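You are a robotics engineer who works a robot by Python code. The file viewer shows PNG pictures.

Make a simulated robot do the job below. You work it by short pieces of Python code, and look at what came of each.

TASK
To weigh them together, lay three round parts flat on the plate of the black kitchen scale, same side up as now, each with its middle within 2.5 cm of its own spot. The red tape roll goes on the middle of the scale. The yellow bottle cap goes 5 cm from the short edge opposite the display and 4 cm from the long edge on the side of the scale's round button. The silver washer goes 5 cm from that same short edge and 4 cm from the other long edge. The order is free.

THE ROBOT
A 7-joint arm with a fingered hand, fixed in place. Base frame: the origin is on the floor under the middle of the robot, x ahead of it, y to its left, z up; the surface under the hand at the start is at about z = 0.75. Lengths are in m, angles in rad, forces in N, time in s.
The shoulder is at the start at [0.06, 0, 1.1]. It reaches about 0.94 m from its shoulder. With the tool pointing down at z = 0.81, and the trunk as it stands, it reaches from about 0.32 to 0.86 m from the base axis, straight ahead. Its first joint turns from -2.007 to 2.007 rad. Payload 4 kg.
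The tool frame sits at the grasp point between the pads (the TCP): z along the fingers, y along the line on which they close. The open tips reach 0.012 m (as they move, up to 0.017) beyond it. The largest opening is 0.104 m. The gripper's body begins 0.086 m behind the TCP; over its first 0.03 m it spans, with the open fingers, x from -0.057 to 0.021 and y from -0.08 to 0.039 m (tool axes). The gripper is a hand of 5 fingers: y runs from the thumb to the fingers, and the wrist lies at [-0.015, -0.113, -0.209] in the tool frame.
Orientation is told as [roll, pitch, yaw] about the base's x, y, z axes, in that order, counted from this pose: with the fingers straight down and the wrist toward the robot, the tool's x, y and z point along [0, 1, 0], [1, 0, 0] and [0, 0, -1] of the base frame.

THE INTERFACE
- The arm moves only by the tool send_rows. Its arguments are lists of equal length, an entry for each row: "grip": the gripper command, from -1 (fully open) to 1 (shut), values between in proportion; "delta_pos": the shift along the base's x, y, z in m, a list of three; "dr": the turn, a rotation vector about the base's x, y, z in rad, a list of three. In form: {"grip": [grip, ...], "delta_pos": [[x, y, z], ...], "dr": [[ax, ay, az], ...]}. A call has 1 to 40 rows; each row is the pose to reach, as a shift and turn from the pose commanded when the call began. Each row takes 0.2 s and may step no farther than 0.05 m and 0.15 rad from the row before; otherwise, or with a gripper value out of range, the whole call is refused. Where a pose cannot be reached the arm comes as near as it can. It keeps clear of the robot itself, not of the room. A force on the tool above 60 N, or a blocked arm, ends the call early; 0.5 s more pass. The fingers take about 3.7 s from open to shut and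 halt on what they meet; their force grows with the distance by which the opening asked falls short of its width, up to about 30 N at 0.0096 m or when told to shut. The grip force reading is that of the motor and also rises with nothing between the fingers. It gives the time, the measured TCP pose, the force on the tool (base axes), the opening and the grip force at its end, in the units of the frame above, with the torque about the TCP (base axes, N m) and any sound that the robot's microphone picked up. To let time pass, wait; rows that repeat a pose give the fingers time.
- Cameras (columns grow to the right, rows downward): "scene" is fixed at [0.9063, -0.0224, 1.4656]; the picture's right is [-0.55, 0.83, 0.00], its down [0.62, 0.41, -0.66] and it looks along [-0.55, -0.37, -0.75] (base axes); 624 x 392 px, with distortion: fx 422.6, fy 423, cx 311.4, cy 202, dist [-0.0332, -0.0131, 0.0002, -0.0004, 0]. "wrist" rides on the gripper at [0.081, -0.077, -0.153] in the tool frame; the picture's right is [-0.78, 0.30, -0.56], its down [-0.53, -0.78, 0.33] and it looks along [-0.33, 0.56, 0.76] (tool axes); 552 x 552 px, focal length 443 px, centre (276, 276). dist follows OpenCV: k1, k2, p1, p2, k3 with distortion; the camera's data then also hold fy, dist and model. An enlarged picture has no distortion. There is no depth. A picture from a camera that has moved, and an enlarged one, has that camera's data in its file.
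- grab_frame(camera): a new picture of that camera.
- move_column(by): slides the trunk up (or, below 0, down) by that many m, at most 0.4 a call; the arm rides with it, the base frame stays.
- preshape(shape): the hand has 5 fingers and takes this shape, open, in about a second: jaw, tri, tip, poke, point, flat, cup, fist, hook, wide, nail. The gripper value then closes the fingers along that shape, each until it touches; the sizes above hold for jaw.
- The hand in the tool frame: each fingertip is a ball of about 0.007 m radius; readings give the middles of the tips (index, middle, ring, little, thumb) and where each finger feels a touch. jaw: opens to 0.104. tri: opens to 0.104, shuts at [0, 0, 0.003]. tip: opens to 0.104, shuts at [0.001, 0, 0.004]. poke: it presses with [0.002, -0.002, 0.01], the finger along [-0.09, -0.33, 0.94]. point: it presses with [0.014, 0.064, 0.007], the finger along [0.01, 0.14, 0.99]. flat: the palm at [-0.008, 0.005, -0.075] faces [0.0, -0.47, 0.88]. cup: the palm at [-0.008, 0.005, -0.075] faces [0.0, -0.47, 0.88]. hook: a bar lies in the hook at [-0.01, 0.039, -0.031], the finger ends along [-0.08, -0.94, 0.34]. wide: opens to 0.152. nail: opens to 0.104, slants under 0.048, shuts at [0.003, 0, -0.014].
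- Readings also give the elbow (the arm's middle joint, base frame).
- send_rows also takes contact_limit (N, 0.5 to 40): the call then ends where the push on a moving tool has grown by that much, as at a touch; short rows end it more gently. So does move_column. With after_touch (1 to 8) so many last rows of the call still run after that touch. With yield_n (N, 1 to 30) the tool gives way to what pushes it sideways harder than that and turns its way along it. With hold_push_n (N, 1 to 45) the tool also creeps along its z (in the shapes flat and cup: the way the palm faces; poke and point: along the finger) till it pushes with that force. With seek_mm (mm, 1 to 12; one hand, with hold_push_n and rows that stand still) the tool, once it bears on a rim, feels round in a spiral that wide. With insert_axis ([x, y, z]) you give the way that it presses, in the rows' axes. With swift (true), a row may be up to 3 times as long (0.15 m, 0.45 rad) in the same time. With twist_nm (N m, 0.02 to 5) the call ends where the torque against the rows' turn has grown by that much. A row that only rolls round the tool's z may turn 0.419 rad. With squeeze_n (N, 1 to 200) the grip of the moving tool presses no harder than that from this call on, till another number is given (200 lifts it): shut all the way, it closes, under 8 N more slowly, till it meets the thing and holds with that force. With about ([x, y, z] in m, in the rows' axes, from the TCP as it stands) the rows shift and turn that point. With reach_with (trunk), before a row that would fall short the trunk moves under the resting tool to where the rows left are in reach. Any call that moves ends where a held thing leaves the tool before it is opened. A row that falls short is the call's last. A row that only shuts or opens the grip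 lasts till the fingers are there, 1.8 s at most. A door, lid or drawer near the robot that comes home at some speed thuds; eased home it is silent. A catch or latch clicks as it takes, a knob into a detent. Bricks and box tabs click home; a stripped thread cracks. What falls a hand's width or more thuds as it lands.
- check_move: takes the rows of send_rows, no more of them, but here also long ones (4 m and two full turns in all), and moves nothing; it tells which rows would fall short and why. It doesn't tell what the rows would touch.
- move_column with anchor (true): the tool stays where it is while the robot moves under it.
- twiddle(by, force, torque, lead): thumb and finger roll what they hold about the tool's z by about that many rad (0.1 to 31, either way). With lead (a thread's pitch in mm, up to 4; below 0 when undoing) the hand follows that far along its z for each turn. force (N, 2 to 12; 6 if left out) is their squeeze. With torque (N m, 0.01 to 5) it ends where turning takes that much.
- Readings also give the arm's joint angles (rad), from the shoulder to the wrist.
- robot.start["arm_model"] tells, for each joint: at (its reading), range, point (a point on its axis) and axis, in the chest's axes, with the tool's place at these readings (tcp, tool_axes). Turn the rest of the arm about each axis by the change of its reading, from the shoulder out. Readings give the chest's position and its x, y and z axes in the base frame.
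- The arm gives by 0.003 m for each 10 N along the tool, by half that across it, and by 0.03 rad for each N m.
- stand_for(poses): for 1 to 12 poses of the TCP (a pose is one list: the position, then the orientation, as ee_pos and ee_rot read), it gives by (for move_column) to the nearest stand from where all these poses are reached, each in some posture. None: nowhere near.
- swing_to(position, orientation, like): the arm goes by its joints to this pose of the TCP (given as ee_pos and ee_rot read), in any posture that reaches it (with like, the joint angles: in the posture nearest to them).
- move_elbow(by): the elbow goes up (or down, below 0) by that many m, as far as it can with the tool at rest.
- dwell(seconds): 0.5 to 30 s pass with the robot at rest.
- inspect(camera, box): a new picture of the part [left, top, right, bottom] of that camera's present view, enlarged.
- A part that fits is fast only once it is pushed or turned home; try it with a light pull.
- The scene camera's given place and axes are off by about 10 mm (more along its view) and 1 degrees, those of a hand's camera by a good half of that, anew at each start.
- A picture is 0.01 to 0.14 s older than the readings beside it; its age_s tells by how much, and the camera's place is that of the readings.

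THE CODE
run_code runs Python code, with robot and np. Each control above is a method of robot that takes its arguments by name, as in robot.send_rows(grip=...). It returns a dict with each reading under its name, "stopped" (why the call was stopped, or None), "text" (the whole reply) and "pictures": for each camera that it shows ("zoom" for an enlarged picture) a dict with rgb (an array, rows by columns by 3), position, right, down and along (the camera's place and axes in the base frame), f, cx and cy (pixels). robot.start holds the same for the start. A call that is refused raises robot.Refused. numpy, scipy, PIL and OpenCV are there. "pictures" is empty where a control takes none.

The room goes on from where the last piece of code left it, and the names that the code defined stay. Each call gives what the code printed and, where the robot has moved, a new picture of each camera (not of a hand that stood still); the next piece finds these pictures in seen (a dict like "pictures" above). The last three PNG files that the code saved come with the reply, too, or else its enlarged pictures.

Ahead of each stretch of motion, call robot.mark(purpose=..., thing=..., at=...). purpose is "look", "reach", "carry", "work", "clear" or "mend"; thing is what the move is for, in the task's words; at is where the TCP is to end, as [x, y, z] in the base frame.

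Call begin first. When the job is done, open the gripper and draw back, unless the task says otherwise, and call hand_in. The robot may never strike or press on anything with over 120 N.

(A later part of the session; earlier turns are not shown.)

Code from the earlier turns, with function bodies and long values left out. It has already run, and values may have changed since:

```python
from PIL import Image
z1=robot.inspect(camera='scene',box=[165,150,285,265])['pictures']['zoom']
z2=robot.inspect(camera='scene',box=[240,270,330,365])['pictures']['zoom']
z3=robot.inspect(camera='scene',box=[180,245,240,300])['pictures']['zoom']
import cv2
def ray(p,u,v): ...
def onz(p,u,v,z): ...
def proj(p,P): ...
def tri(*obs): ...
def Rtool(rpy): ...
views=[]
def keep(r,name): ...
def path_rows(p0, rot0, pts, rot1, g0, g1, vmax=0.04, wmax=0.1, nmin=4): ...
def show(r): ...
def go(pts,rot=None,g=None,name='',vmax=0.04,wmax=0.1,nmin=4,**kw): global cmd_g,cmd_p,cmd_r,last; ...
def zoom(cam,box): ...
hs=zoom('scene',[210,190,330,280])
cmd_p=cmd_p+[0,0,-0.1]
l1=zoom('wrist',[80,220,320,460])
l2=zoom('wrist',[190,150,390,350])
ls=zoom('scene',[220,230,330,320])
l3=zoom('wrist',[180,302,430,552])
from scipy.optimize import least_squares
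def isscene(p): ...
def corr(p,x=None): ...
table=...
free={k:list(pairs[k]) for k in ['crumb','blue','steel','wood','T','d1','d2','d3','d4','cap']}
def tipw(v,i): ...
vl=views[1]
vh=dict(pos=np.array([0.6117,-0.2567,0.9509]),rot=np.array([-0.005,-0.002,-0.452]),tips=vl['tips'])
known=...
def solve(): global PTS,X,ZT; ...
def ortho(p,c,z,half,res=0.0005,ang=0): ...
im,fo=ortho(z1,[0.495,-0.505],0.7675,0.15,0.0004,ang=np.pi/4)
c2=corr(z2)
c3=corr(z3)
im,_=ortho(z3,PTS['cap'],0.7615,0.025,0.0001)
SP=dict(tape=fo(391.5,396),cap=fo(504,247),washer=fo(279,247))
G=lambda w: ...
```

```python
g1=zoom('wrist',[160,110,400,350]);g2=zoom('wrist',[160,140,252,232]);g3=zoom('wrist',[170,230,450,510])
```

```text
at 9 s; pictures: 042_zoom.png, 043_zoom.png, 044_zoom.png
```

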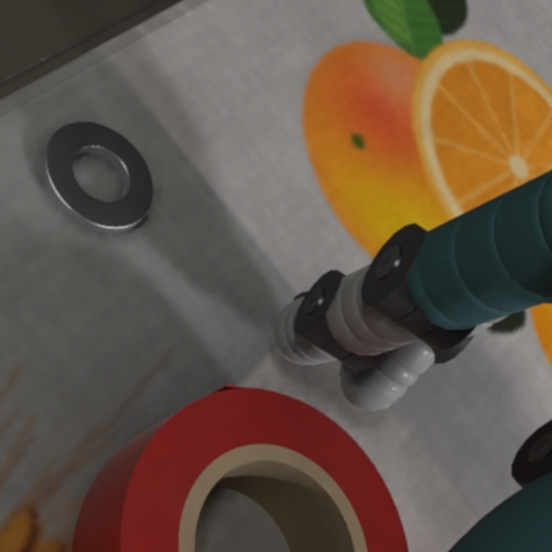

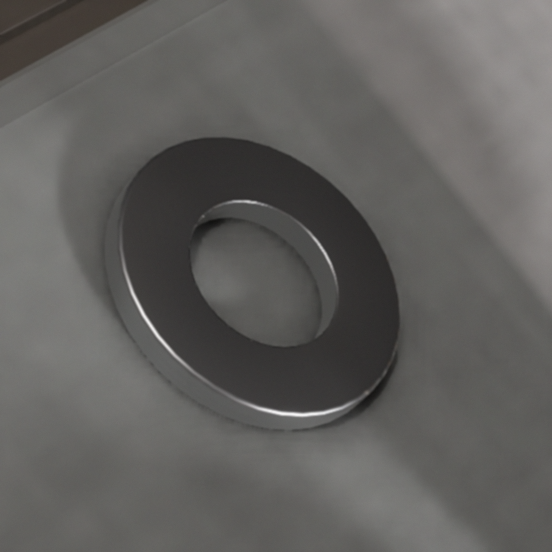

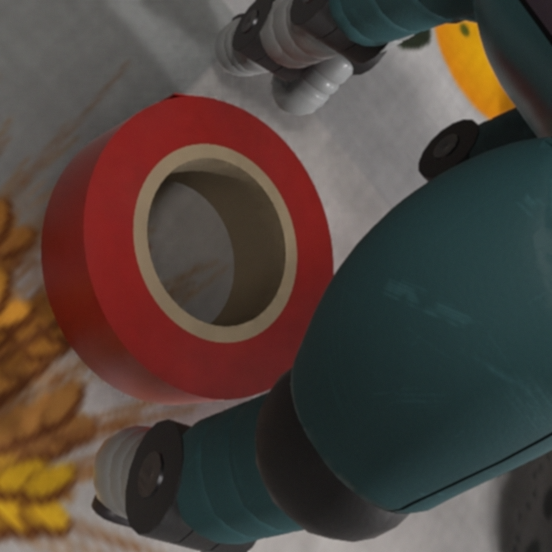

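```python
table['dot4'].append((g1,358,141.5));table['orange3'].append((g1,518.5,166))
free['washer'].append((g2,265,272));free['tape'].append((g3,217,242))
solve()
```

```text
orange1 [ 0.4233 -0.3942  0.7499] [0.26 0.2 ]
dot1 [ 0.4676 -0.3857  0.7499] [0.15 0.09]
orange2 [ 0.1549 -0.2828  0.7499] [0.11 0.03]
dot2 [ 0.1855 -0.3405  0.7499] [0.13 0.04]
orange3 [ 0.7324 -0.3589  0.7499] [0.19 0.59 0.13 0.39]
dot3 [ 0.6869 -0.3676  0.7499] [0.35 0.26 0.54 0.56]
dot4 [ 0.721  -0.297   0.7499] [0.36 0.28 1.02 0.82]
cor1 [ 0.6688 -0.2761  0.7499] [0.31 0.74 0.54]
cor2 [ 0.6115 -0.3333  0.7499] [0.21 0.39 0.18]
crumb [ 0.6079 -0.5465  0.7488] [0.17 0.13]
blue [ 0.2638 -0.2996  0.767 ] [0.01 0.  ]
steel [ 0.2321 -0.2747  0.7667] [0.05 0.02]
wood [ 0.2045 -0.2457  0.7688] [0.2  0.06]
T [ 0.5168 -0.394   0.7704] [0.29 0.47 0.71 0.83]
d1 [ 0.5692 -0.4627  0.767 ] [0.21 0.15]
d2 [ 0.5267 -0.42    0.7671] [0.16 0.06 0.48 0.32]
d3 [ 0.5435 -0.4024  0.7675] [0.4  0.28 0.26]
d4 [ 0.5866 -0.4457  0.7679] [0.03 0.02]
cap [ 0.6376 -0.4091  0.7601] [0.74 0.63 0.52]
tape [ 0.6079 -0.2477  0.7693] [0.24 0.52 1.26 0.64]
washer [ 0.6881 -0.2229  0.754 ] [0.3  0.54 1.2  0.69]
tip [-1.2843  0.0647]
tip [-1.973   0.2318]
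tip [ 2.6825 -2.4387]
tip [ 0.5333 -0.337 ]
tip [ 0.731  -0.7148]
tip [-0.4087  0.0016]
tip [-0.1386 -0.6406]
[ 0.0061 -0.0092  0.0066 -0.0181  0.0209 -0.0097 -0.0024  0.0014  0.0061
 -0.0046 -0.0041  0.0031  0.7499]
[0.0026 0.0031 0.0019 0.0038 0.0032 0.0025 0.0006 0.0007 0.0013 0.0011
 0.0011 0.001  0.0012]
sd last [0.0006 0.0009 0.0013 0.0007 0.0009 0.0013]
at 9 s; pictures: none, as the robot has not moved
```

```python
d=np.array([0.0006,0.001,-0.004])
r=robot.send_rows(grip=[G(0.078),G(0.072),1,1],delta_pos=[(d*.6).tolist()]+[d.tolist()]*3,dr=[[0,0,0]]*4,squeeze_n=10)
cmd_p=cmd_p+d;cmd_g=1;last=r;show(r)
```

```text
clock: 12.5
ee_pos: [0.6077, -0.2472, 0.7652]
ee_rot: [-0.005, 0.0, -0.452]
force: [0.0, -0.3, -0.5]
mean force: [-0.12, -0.15, 0.14]
wrist_torque: [-0.05, 0.0, 0.02]
gripper_width: 0.0529
gripper_force: 9.5
shape: tri
fingertips: [[0.0088, 0.0313, 0.0037], [-0.0091, 0.0333, 0.0037], [-0.0248, -0.0064, -0.0635], [-0.0361, -0.0072, -0.0684], [0.0001, -0.0374, 0.0023]]
touch: [[0.0068, 0.0275, 0.0036], [-0.0088, 0.0284, 0.005], -, -, [0.0001, -0.0319, 0.0034]]
joint angles: [0.25, 0.84, -0.283, 1.606, -1.934, -0.168, 2.072]
elbow: [0.3109, -0.0667, 1.2364]
joints allow a turn about the tool's z of: [0.524, -2.443]
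trunk travel left (down, up): [-0.58, 0.41]
chest position: [0.0027, -0.0001, 0.9998]
chest axes: [[1.0, 0.0, -0.0018], [0.0, 1.0, 0.0001], [0.0018, -0.0001, 1.0]]
at 13 s; pictures: scene, wrist
```

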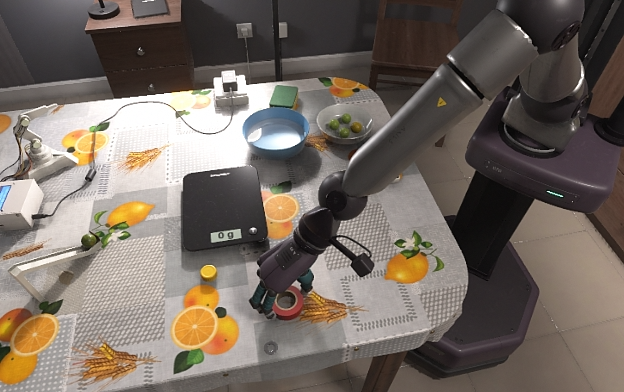

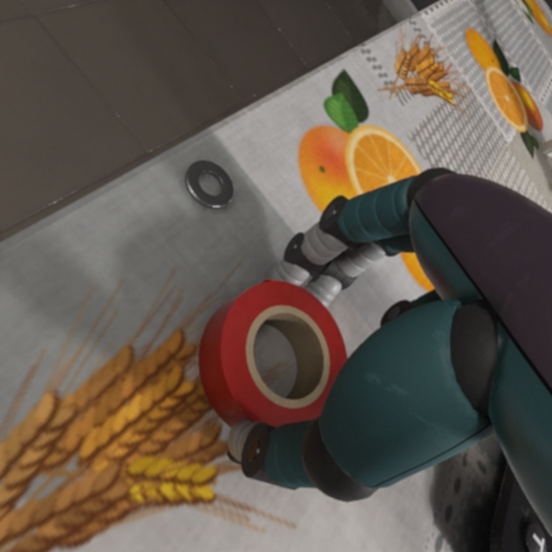

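```python
im,fo=ortho(z1,[0.495,-0.505],0.768,0.15,0.0004,ang=np.pi/4);Image.fromarray(im).save('o.png')
t=np.array([0.4975,-0.4927])+0.002*np.array([.707,-.707])
robot.mark(purpose='carry',thing='red tape roll',at=[t[0],t[1],0.783])
r=go([[cmd_p[0],cmd_p[1],0.86],[t[0],t[1],0.87],[t[0],t[1],0.792]],[0,0,-0.78],vmax=0.035)
```

```text
clock: 14.5
ee_pos: [0.5506, -0.3774, 0.8449]
ee_rot: [0.001, 0.0, -0.624]
force: [0.4, 0.3, -0.8]
wrist_torque: [0.06, 0.01, -0.01]
gripper_width: 0.0243
gripper_force: 0.1
shape: tri
fingertips: [[0.0091, 0.0188, 0.004], [-0.0095, 0.0187, 0.0038], [-0.0253, -0.0073, -0.0549], [-0.036, -0.0082, -0.0617], [0.0003, -0.0191, 0.0031]]
joint angles: [0.311, 0.78, -0.569, 1.52, -2.089, -0.435, 2.292]
elbow: [0.2934, -0.0783, 1.2493]
joints allow a turn about the tool's z of: [0.524, -2.094]
trunk travel left (down, up): [-0.58, 0.41]
chest position: [0.0025, -0.0004, 0.9996]
chest axes: [[1.0, 0.0001, -0.0016], [-0.0001, 1.0, 0.0004], [0.0016, -0.0004, 1.0]]
stopped in row 8: the held thing left the tool; the commanded pose is now the measured one
at 14 s; pictures: scene, wrist, o.png
```

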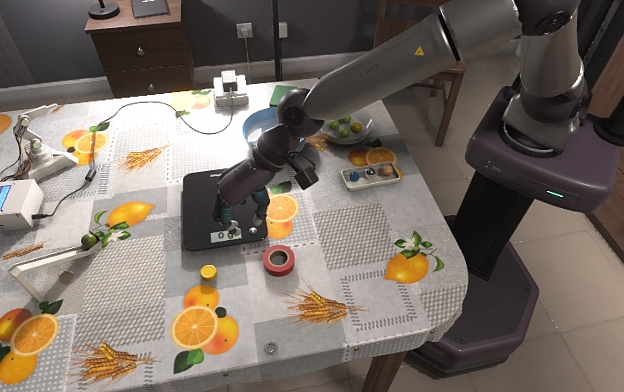

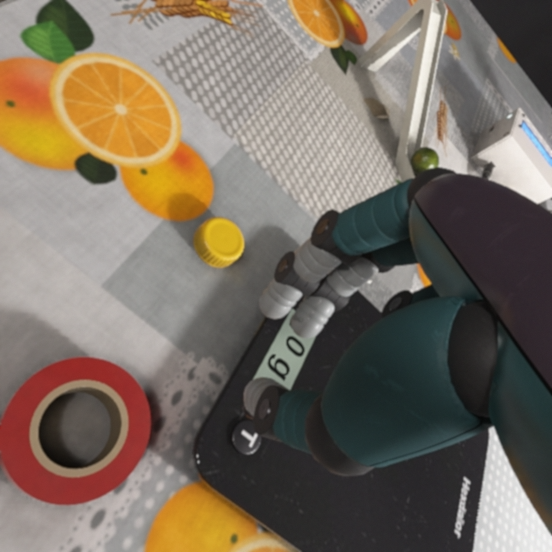

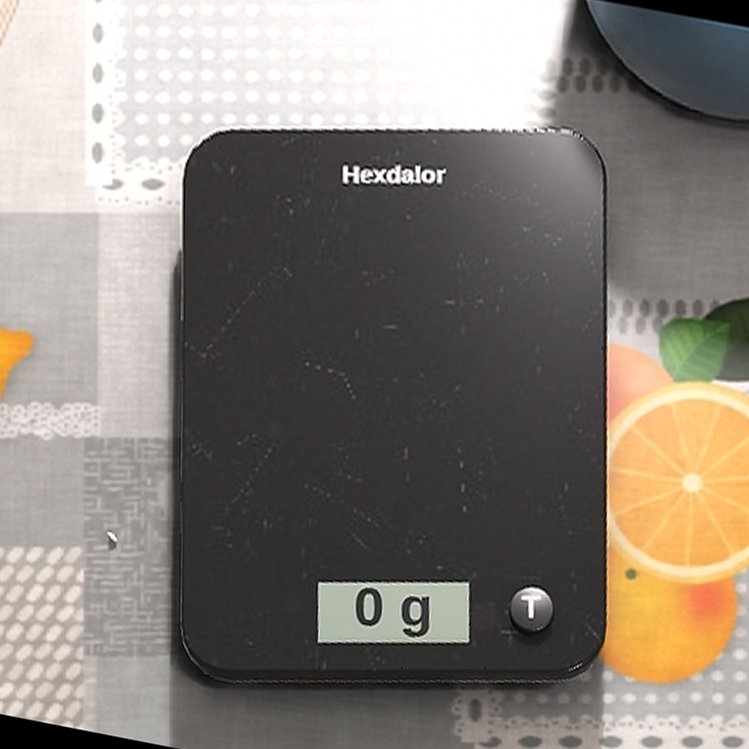

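```python
m0=seen['wrist']
m1=zoom('wrist',[0,345,170,515]);m2=zoom('scene',[245,230,315,295]);m3=zoom('wrist',[0,30,280,310])
```

```text
at 15 s; pictures: 049_zoom.png, 050_zoom.png, 051_zoom.png
```

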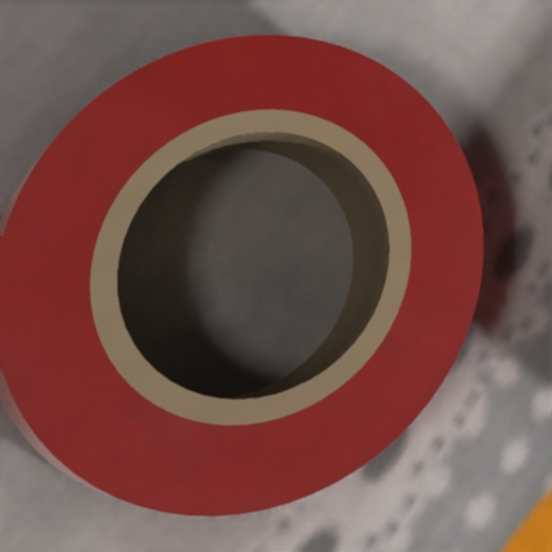

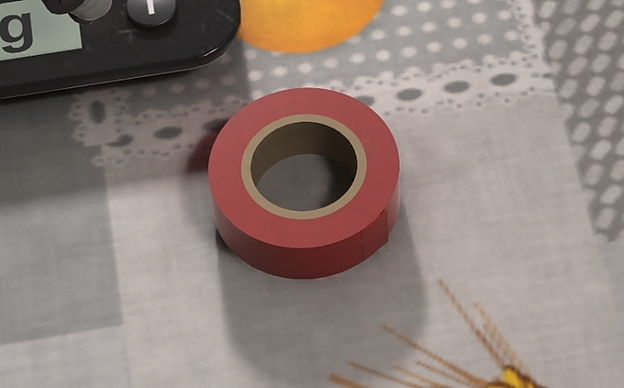

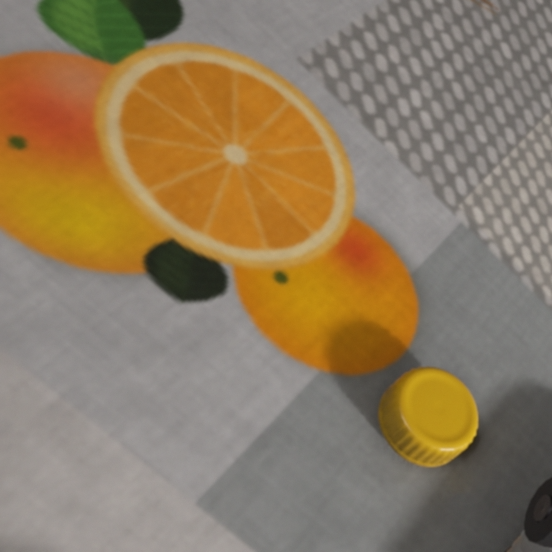

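```python
def crop(p,box,k=5,gain=1.0):
    a=np.clip(p['rgb'].astype(float)*gain,0,255).astype('u1')
    return Image.fromarray(a).crop(box).resize((int((box[2]-box[0])*k),int((box[3]-box[1])*k)),Image.BICUBIC)
m4=zoom('scene',[258,242,300,282])
crop(z2,(235,55,395,215),5,1.5).save('a.png');crop(m4,(130,10,500,380),2.2,1.5).save('b.png')
W=Image.new('RGB',(900,900));W.paste(crop(g1,(150,360,300,410),6,1.6),(0,0));W.paste(crop(l1,(130,245,280,295),6,1.6),(0,300));W.paste(crop(ls,(280,338,430,388),6,1.6),(0,600));W.save('c.png')
```

```text
at 15 s; pictures: a.png, b.png, c.png
```

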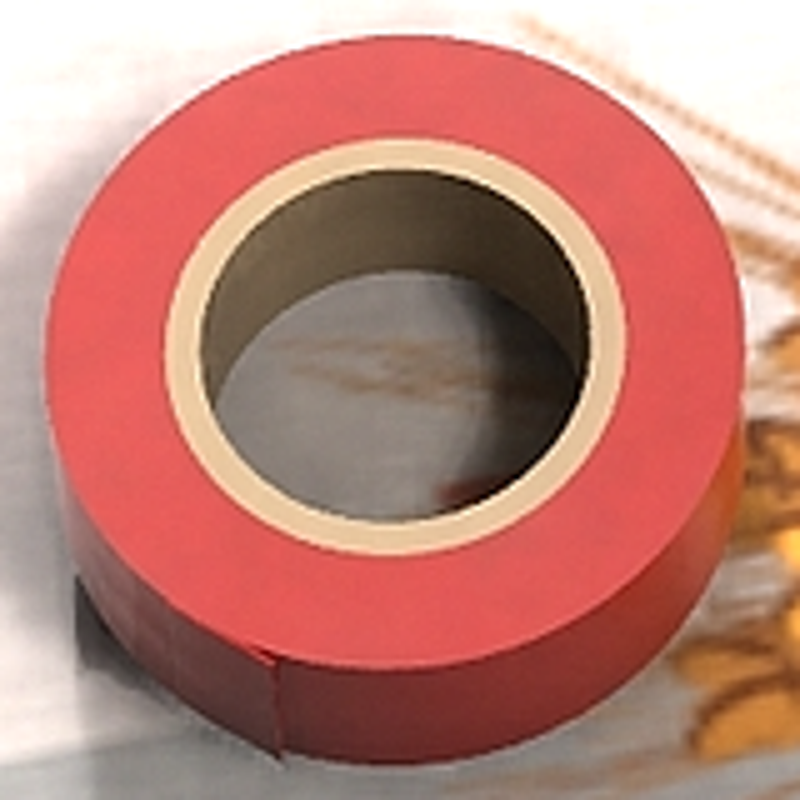

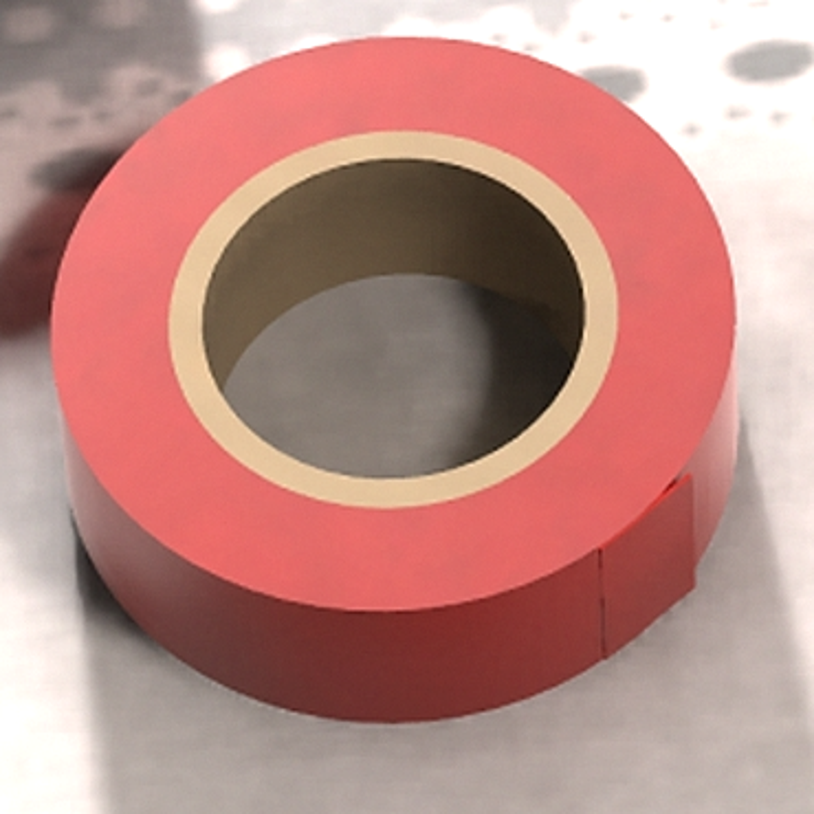

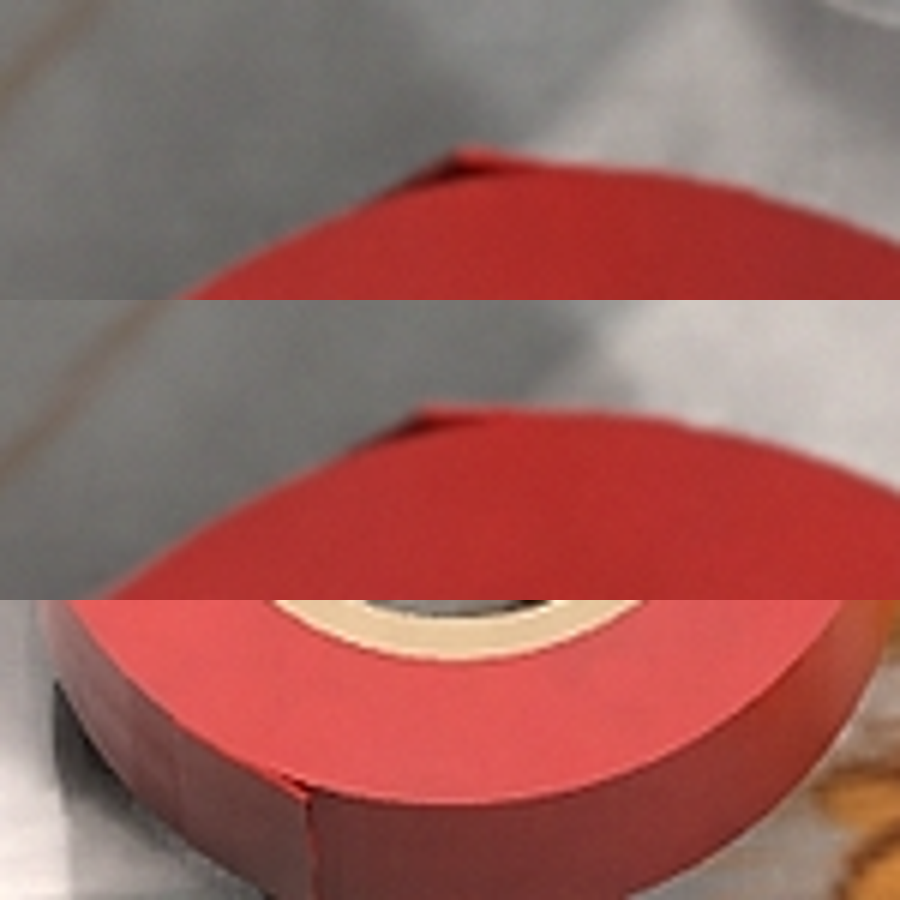

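```python
table['dot4'].append((m3,17,143));table['orange3'].append((m3,235.5,154));table['dot3'].append((m3,281,277.5));table['cor2'].append((m3,197,503))
free['cap'].append((m3,438,408))
free['tape2']=[(m1,254,265),(m2,304,166.5)]
free['T'].append((m0,250,438))
solve()
print(onz(corr(m1),254,265,.769),onz(corr(m2),304,166.5,.769))
# where the tape sat in the hand at the first grip
Rm=Rtool(last['ee_rot']);pm=np.array(last['ee_pos'])
def toolcam(p,pos,rot):
    q=corr(p);R=Rtool(rot);q['position']=R.T@(q['position']-np.array(pos))
    for k in('right','down','along'):q[k]=R.T@q[k]
    return q
TC=toolcam(m0,pm,last['ee_rot']);print(onz(TC,288,357,-0.004))
im,_=ortho(m1,PTS['tape2'],0.769,0.04,0.0002);Image.fromarray(im).save('o2.png')
```

```text
orange1 [ 0.4239 -0.3953  0.7498] [0.39 0.29]
dot1 [ 0.4682 -0.3867  0.7498] [0.24 0.18]
orange2 [ 0.1559 -0.2846  0.7498] [0.15 0.04]
dot2 [ 0.1864 -0.342   0.7498] [0.23 0.06]
orange3 [ 0.7323 -0.3595  0.7498] [0.12 0.43 0.64 0.3  0.18]
dot3 [ 0.6874 -0.3684  0.7498] [0.32 0.31 0.65 0.95 0.53]
dot4 [ 0.7209 -0.2976  0.7498] [0.17 0.79 1.41 0.11 0.92]
cor1 [ 0.6689 -0.2775  0.7498] [0.44 0.82 0.62]
cor2 [ 0.6125 -0.3341  0.7498] [0.07 0.37 0.86 0.79]
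crumb [ 0.6086 -0.5471  0.7487] [0.25 0.19]
blue [ 0.2647 -0.3011  0.7663] [0.01 0.  ]
steel [ 0.233  -0.2763  0.7659] [0.05 0.02]
wood [ 0.2054 -0.2475  0.768 ] [0.22 0.07]
T [ 0.5177 -0.3957  0.7697] [0.3  0.56 0.93 1.14 0.68]
d1 [ 0.5699 -0.4635  0.7668] [0.26 0.19]
d2 [ 0.5278 -0.4211  0.7665] [0.37 0.19 0.74 0.43]
d3 [ 0.5445 -0.4034  0.767 ] [0.36 0.25 0.24]
d4 [ 0.5872 -0.4465  0.7677] [0.08 0.06]
cap [ 0.6387 -0.4098  0.7603] [0.91 1.02 0.35 0.54]
tape [ 0.6085 -0.2498  0.7674] [0.28 0.79 1.2  0.58]
washer [ 0.6885 -0.2248  0.7523] [0.71 0.83 1.19 0.77]
tape2 [ 0.5417 -0.3123  0.7691] [0.07 0.34]
tip [-2.1242 -1.1172]
tip [-2.5427 -0.6336]
tip [0.075  0.3238]
tip [ 0.9206 -0.5836]
tip [ 1.3329 -1.0237]
tip [ 0.0713 -0.0671]
tip [ 0.5156 -0.7664]
[ 0.0069 -0.0079  0.0084 -0.017   0.0185 -0.0094 -0.0021  0.0021  0.0087
 -0.0028 -0.003   0.002   0.7498]
[0.0026 0.0031 0.0018 0.0037 0.0031 0.0025 0.0006 0.0006 0.0012 0.0009
 0.0009 0.0007 0.0012]
sd last [0.0006 0.0008 0.0012 0.0005 0.0009 0.0023]
[ 0.5417 -0.3123  0.769 ] [ 0.5418 -0.313   0.769 ]
[ 0.0026 -0.0036 -0.004 ]
at 15 s; pictures: o2.png
```

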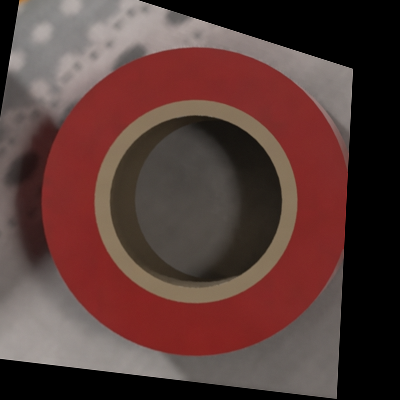

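```python
yaw=-0.66;ty=np.array([np.cos(yaw),np.sin(yaw)])
t=np.array([0.5417,-0.3127])+0.024*ty
robot.mark(purpose='mend',thing='red tape roll',at=[t[0],t[1],0.765])
cmd_g=G(0.031)
r=go([[t[0],t[1],0.84],[t[0],t[1],0.786]],[0,0,yaw],g=G(0.031),vmax=0.025)
```

```text
clock: 16.9
ee_pos: [0.5602, -0.328, 0.7848]
ee_rot: [-0.001, 0.001, -0.661]
force: [0.8, 0.5, 0.1]
wrist_torque: [0.01, 0.0, -0.01]
gripper_width: 0.0299
gripper_force: 0.0
shape: tri
fingertips: [[0.0081, 0.0217, 0.0034], [-0.0088, 0.0228, 0.0037], [-0.0253, -0.0073, -0.0549], [-0.036, -0.0082, -0.0617], [0.0003, -0.023, 0.0031]]
joint angles: [0.286, 0.819, -0.429, 1.621, -1.974, -0.223, 2.229]
elbow: [0.3049, -0.0715, 1.2405]
joints allow a turn about the tool's z of: [0.349, -2.443]
trunk travel left (down, up): [-0.58, 0.41]
chest position: [0.0026, -0.0003, 0.9997]
chest axes: [[1.0, 0.0, -0.0017], [0.0, 1.0, 0.0003], [0.0017, -0.0003, 1.0]]
at 17 s; pictures: scene, wrist
```

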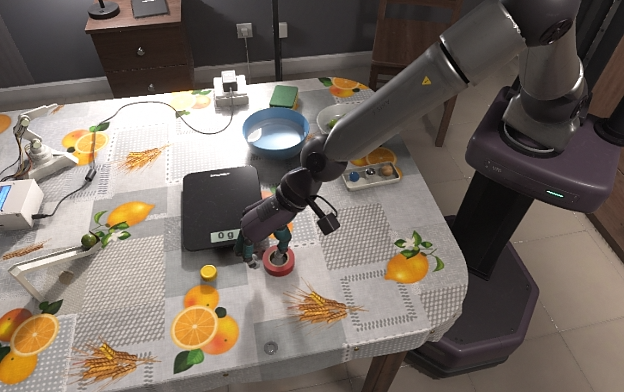

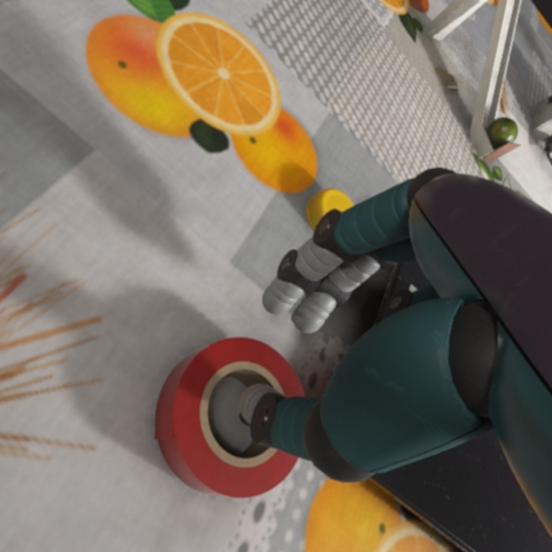

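```python
n1=zoom('wrist',[140,250,400,510]);n2=zoom('scene',[230,225,310,285]);n3=zoom('wrist',[70,0,350,280])
def state(): return dict(pos=np.array(last['ee_pos']),rot=np.array(last['ee_rot']),tips=np.array(last['fingertips']))
vn=state()
def draw(p,pts,name,rad=0.007):
    im=np.ascontiguousarray(p['rgb']).copy();q=corr(p)
    for P in pts:
        u=proj(q,P);rr=rad*q['f']/((P-q['position'])@q['along'])
        cv2.circle(im,(int(u[0]),int(u[1])),int(rr),(0,255,0),1);cv2.circle(im,(int(u[0]),int(u[1])),1,(0,255,0),-1)
    Image.fromarray(im).save(name)
pts=[tipw(vn,i) for i in (0,1,4)]+[PTS['tape2']]
draw(n1,pts,'a.png');draw(n2,pts,'b.png');draw(n3,[PTS[k] for k in('dot3','dot4','orange3','cor1','cor2')],'c.png',0.003)
```

```text
at 17 s; pictures: a.png, b.png, c.png
```

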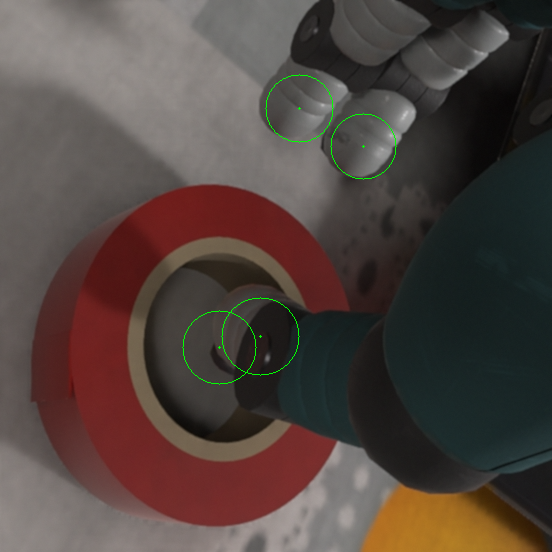

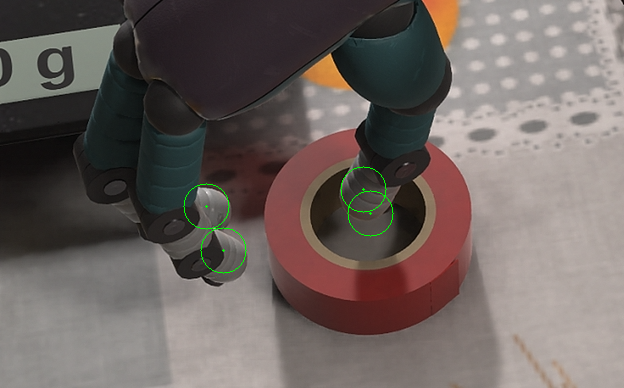

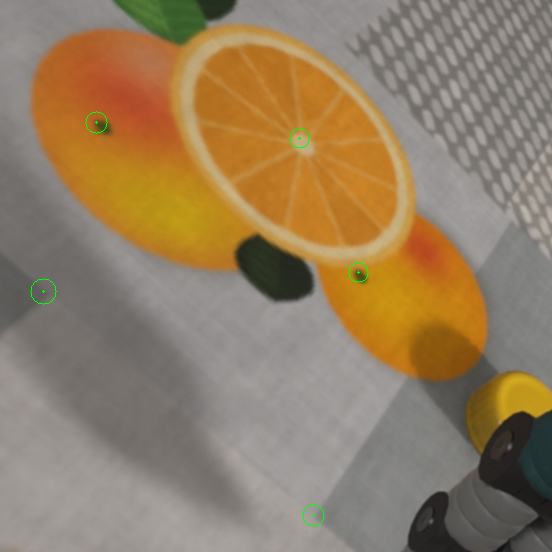

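```python
r=go([[cmd_p[0],cmd_p[1],0.7665]],g=G(0.023),vmax=0.008,contact_limit=4)
if not r['stopped']:
    r=robot.send_rows(grip=[1,1],delta_pos=[[0,0,0]]*2,dr=[[0,0,0]]*2,squeeze_n=8);cmd_g=1;last=r;show(r)
n4=zoom('wrist',[140,250,400,510]);n5=zoom('scene',[235,228,315,288])
```

```text
clock: 18.4
ee_pos: [0.5599, -0.3273, 0.7652]
ee_rot: [-0.001, 0.001, -0.661]
force: [-0.6, 0.6, 0.0]
wrist_torque: [0.01, 0.02, -0.02]
gripper_width: 0.0237
gripper_force: 0.1
shape: tri
fingertips: [[0.0083, 0.0183, 0.0041], [-0.009, 0.0187, 0.0041], [-0.0253, -0.0073, -0.0549], [-0.0371, -0.008, -0.0628], [0.0002, -0.0196, 0.0025]]
joint angles: [0.347, 0.841, -0.34, 1.623, -1.916, -0.162, 2.138]
elbow: [0.3046, -0.087, 1.2353]
joints allow a turn about the tool's z of: [0.349, -2.443]
trunk travel left (down, up): [-0.58, 0.41]
chest position: [0.0025, -0.0003, 0.9997]
chest axes: [[1.0, 0.0, -0.0016], [0.0, 1.0, 0.0003], [0.0016, -0.0003, 1.0]]
clock: 20.3
ee_pos: [0.5601, -0.3271, 0.7653]
ee_rot: [-0.001, 0.001, -0.661]
force: [0.6, -0.1, -0.8]
mean force: [0.08, -0.04, -0.04]
wrist_torque: [-0.01, 0.0, 0.03]
gripper_width: 0.0079
gripper_force: 5.9
shape: tri
fingertips: [[0.0091, 0.0087, 0.0035], [-0.0094, 0.0088, 0.0045], [-0.0256, -0.0072, -0.0626], [-0.0358, -0.0089, -0.0686], [0.0001, -0.0127, 0.0028]]
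touch: [[0.0072, 0.0042, 0.0036], [-0.0079, 0.0037, 0.0043], -, -, [0.0012, -0.0083, 0.0027]]
joint angles: [0.347, 0.84, -0.339, 1.623, -1.916, -0.162, 2.138]
elbow: [0.3046, -0.087, 1.2353]
joints allow a turn about the tool's z of: [0.349, -2.443]
trunk travel left (down, up): [-0.58, 0.41]
chest position: [0.0025, -0.0003, 0.9997]
chest axes: [[1.0, 0.0, -0.0016], [0.0, 1.0, 0.0003], [0.0016, -0.0003, 1.0]]
at 20 s; pictures: scene, wrist, 060_zoom.png, 061_zoom.png
```

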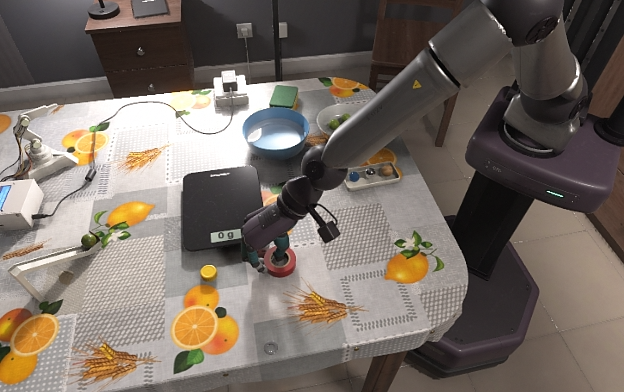

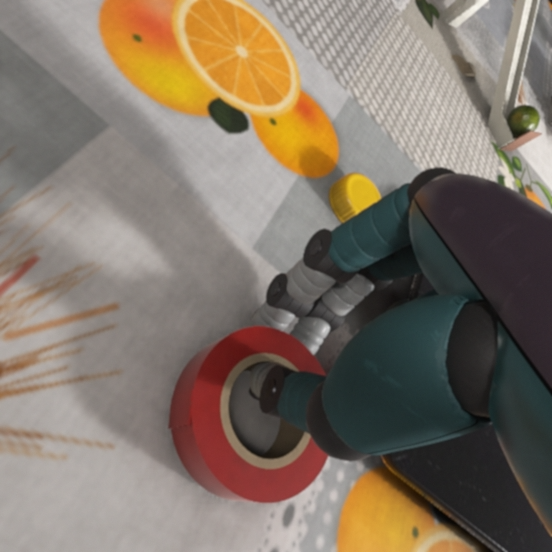

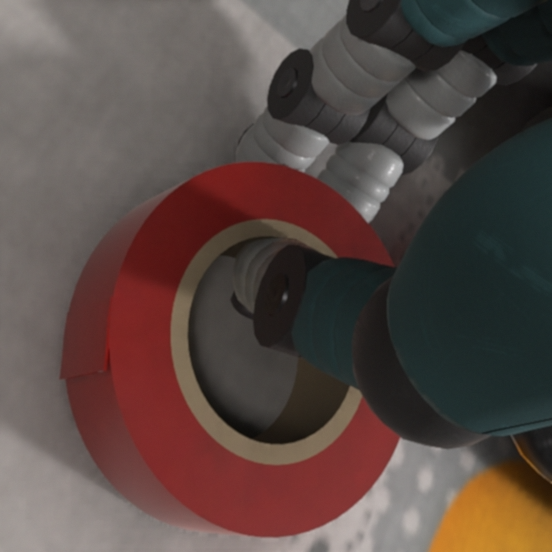

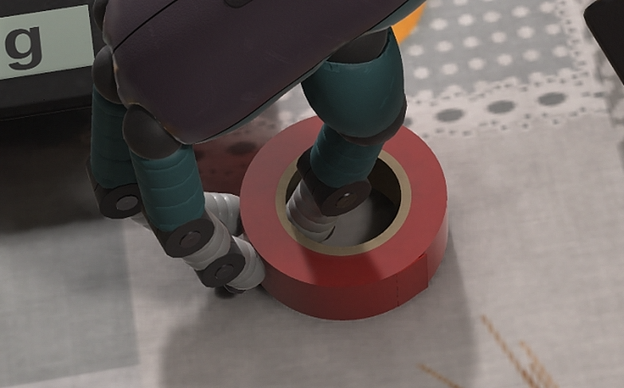

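```python
yaw=-0.78;ty=np.array([np.cos(yaw),np.sin(yaw)])
CS=np.array([0.4985,-0.4930])
t=CS+0.026*ty
robot.mark(purpose='carry',thing='red tape roll',at=[t[0],t[1],0.783])
r=go([[cmd_p[0],cmd_p[1],0.79],[cmd_p[0]-0.001,cmd_p[1]-0.003,0.805]],vmax=0.012)
n6=zoom('wrist',[140,250,400,510]);n7=zoom('scene',[235,218,315,278])
```

```text
clock: 21.8
ee_pos: [0.559, -0.3295, 0.8046]
ee_rot: [-0.001, -0.001, -0.661]
force: [-0.4, -0.6, -1.1]
wrist_torque: [-0.03, 0.02, 0.0]
gripper_width: 0.0083
gripper_force: 5.4
shape: tri
fingertips: [[0.0091, 0.0087, 0.0035], [-0.0094, 0.0088, 0.0045], [-0.026, -0.0044, -0.0655], [-0.0372, -0.0058, -0.0699], [0.0001, -0.0127, 0.0028]]
touch: [[0.007, 0.0037, 0.0041], [-0.0083, 0.0036, 0.0042], -, -, [0.0006, -0.0078, 0.0026]]
joint angles: [0.229, 0.799, -0.524, 1.618, -2.0, -0.288, 2.281]
elbow: [0.3018, -0.0574, 1.2453]
joints allow a turn about the tool's z of: [0.349, -2.443]
trunk travel left (down, up): [-0.58, 0.41]
chest position: [0.0025, -0.0002, 0.9997]
chest axes: [[1.0, 0.0, -0.0016], [0.0, 1.0, 0.0002], [0.0016, -0.0002, 1.0]]
at 22 s; pictures: scene, wrist, 064_zoom.png, 065_zoom.png
```

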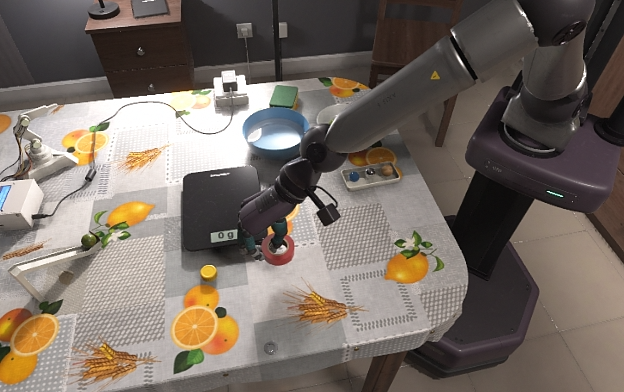

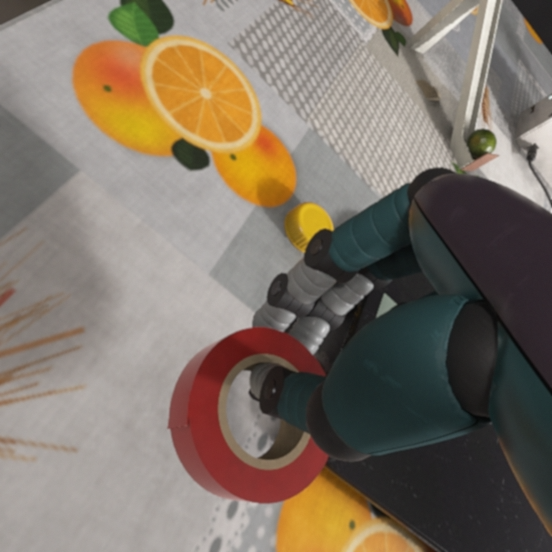

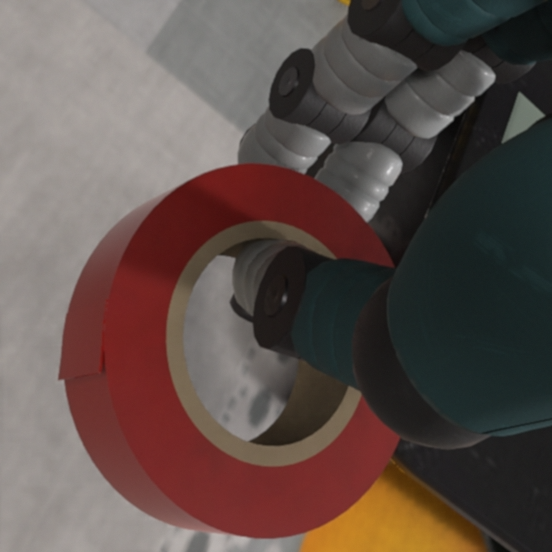

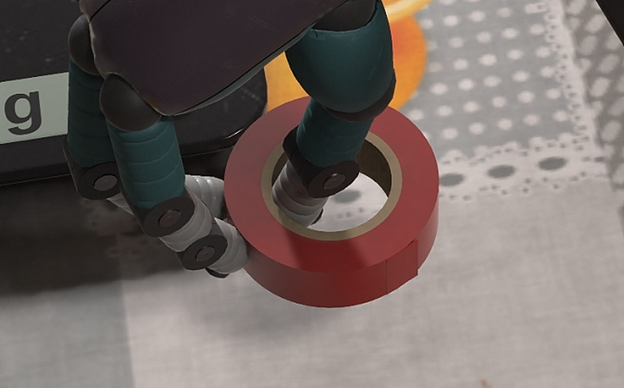

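```python
r=go([[0.553,-0.36,0.82],[t[0],t[1],0.825],[t[0],t[1],0.792]],[0,0,yaw],vmax=0.028)
if not r['stopped']:
    r=go([[t[0],t[1],0.780]],vmax=0.0025,contact_limit=2)
```

```text
clock: 25.4
ee_pos: [0.5166, -0.5102, 0.7915]
ee_rot: [0.004, -0.002, -0.779]
force: [0.6, 0.7, 0.0]
wrist_torque: [0.01, 0.03, 0.03]
gripper_width: 0.0084
gripper_force: 5.8
shape: tri
fingertips: [[0.0091, 0.0087, 0.0035], [-0.0087, 0.0098, 0.0039], [-0.026, -0.0044, -0.0655], [-0.0372, -0.0058, -0.0699], [0.0001, -0.0127, 0.0028]]
touch: [[0.0075, 0.0035, 0.0044], [-0.008, 0.0038, 0.0034], -, -, [0.0008, -0.0082, 0.003]]
joint angles: [0.559, 1.033, -0.581, 1.236, -2.005, -0.499, 2.295]
elbow: [0.3142, -0.1604, 1.1816]
joints allow a turn about the tool's z of: [0.349, -1.396]
trunk travel left (down, up): [-0.58, 0.41]
chest position: [0.001, -0.0012, 0.9996]
chest axes: [[1.0, 0.0, -0.0016], [0.0, 1.0, 0.0009], [0.0016, -0.0009, 1.0]]
clock: 27.4
ee_pos: [0.5181, -0.5094, 0.7829]
ee_rot: [0.004, -0.002, -0.779]
force: [-0.7, 1.1, 0.0]
wrist_torque: [-0.04, -0.02, 0.0]
gripper_width: 0.0094
gripper_force: 6.7
shape: tri
fingertips: [[0.0091, 0.0087, 0.0035], [-0.0087, 0.0098, 0.0039], [-0.026, -0.0044, -0.0655], [-0.0372, -0.0058, -0.0699], [-0.0006, -0.0123, 0.0015]]
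touch: [[0.0077, 0.005, 0.0038], [-0.0079, 0.0046, 0.0036], -, -, [0.0013, -0.0072, 0.0024]]
joint angles: [0.56, 1.045, -0.574, 1.232, -1.993, -0.489, 2.285]
elbow: [0.3158, -0.1616, 1.1743]
joints allow a turn about the tool's z of: [0.349, -1.396]
trunk travel left (down, up): [-0.58, 0.41]
chest position: [0.0009, -0.0011, 0.9996]
chest axes: [[1.0, 0.0, -0.0015], [0.0, 1.0, 0.0008], [0.0015, -0.0008, 1.0]]
stopped in row 8: the force on the tool changed by as much as was asked; the commanded pose now lies on the row's line, as far along as the tool got
at 27 s; pictures: scene, wrist
```

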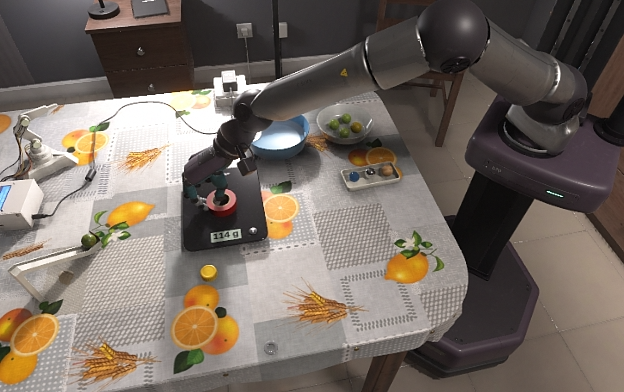

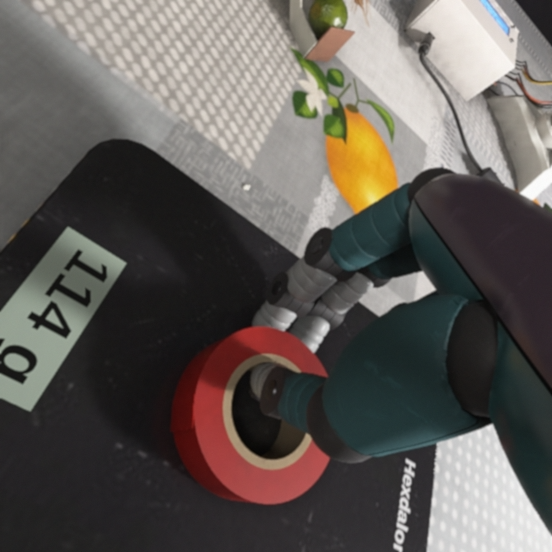

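```python
print(onz(TC,288,357,-0.004),onz(TC,265,411,-0.004))
robot.mark(purpose='clear',thing='red tape roll',at=[t[0],t[1],0.81])
r=robot.send_rows(grip=[G(0.025)],delta_pos=[[0,0,0]],dr=[[0,0,0]]);cmd_g=G(0.025);last=r;print(r['gripper_width'],r.get('touch'),r['stopped'])
r=go([[cmd_p[0],cmd_p[1],0.81]],vmax=0.014,nmin=3)
robot.mark(purpose='reach',thing='yellow bottle cap',at=[0.638,-0.410,0.762])
r=go([[0.53,-0.50,0.825],[0.638,-0.410,0.83],[0.638,-0.410,0.787]],[0,0,-0.62],g=G(0.048),vmax=0.03)
c1=zoom('wrist',[160,230,400,470]);c2=zoom('scene',[170,235,250,295]);vc=state()
```

```text
[ 0.0026 -0.0036 -0.004 ] [ 0.0049 -0.0267 -0.004 ]
0.0257 None None
clock: 30.1
ee_pos: [0.5158, -0.5099, 0.8102]
ee_rot: [0.004, -0.002, -0.779]
force: [-0.6, 0.4, -0.4]
wrist_torque: [0.03, 0.0, 0.0]
gripper_width: 0.0257
gripper_force: 0.1
shape: tri
fingertips: [[0.0094, 0.0189, 0.0043], [-0.0093, 0.0187, 0.0042], [-0.0254, -0.0068, -0.0551], [-0.0359, -0.0094, -0.0616], [0.0007, -0.0211, 0.0029]]
joint angles: [0.534, 1.007, -0.625, 1.236, -2.021, -0.539, 2.328]
elbow: [0.316, -0.1483, 1.1859]
joints allow a turn about the tool's z of: [0.349, -1.396]
trunk travel left (down, up): [-0.58, 0.41]
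chest position: [0.001, -0.0012, 0.9996]
chest axes: [[1.0, 0.0, -0.0016], [0.0, 1.0, 0.0009], [0.0016, -0.0009, 1.0]]
clock: 32.3
ee_pos: [0.6378, -0.4093, 0.7857]
ee_rot: [-0.005, 0.0, -0.621]
force: [-0.1, -0.6, -0.4]
wrist_torque: [0.02, 0.0, 0.03]
gripper_width: 0.0466
gripper_force: 0.1
shape: tri
fingertips: [[0.0095, 0.0309, 0.0032], [-0.0095, 0.0311, 0.0036], [-0.0254, -0.0068, -0.0551], [-0.0359, -0.0094, -0.0616], [-0.0004, -0.0318, 0.0034]]
joint angles: [0.314, 1.112, -0.649, 1.121, -2.072, -0.524, 2.489]
elbow: [0.3581, -0.0963, 1.1568]
joints allow a turn about the tool's z of: [0.349, -1.222]
trunk travel left (down, up): [-0.58, 0.41]
chest position: [0.0014, -0.0008, 1.0001]
chest axes: [[1.0, 0.0, -0.002], [0.0, 1.0, 0.0005], [0.002, -0.0005, 1.0]]
at 32 s; pictures: scene, wrist, 073_zoom.png, 074_zoom.png
```

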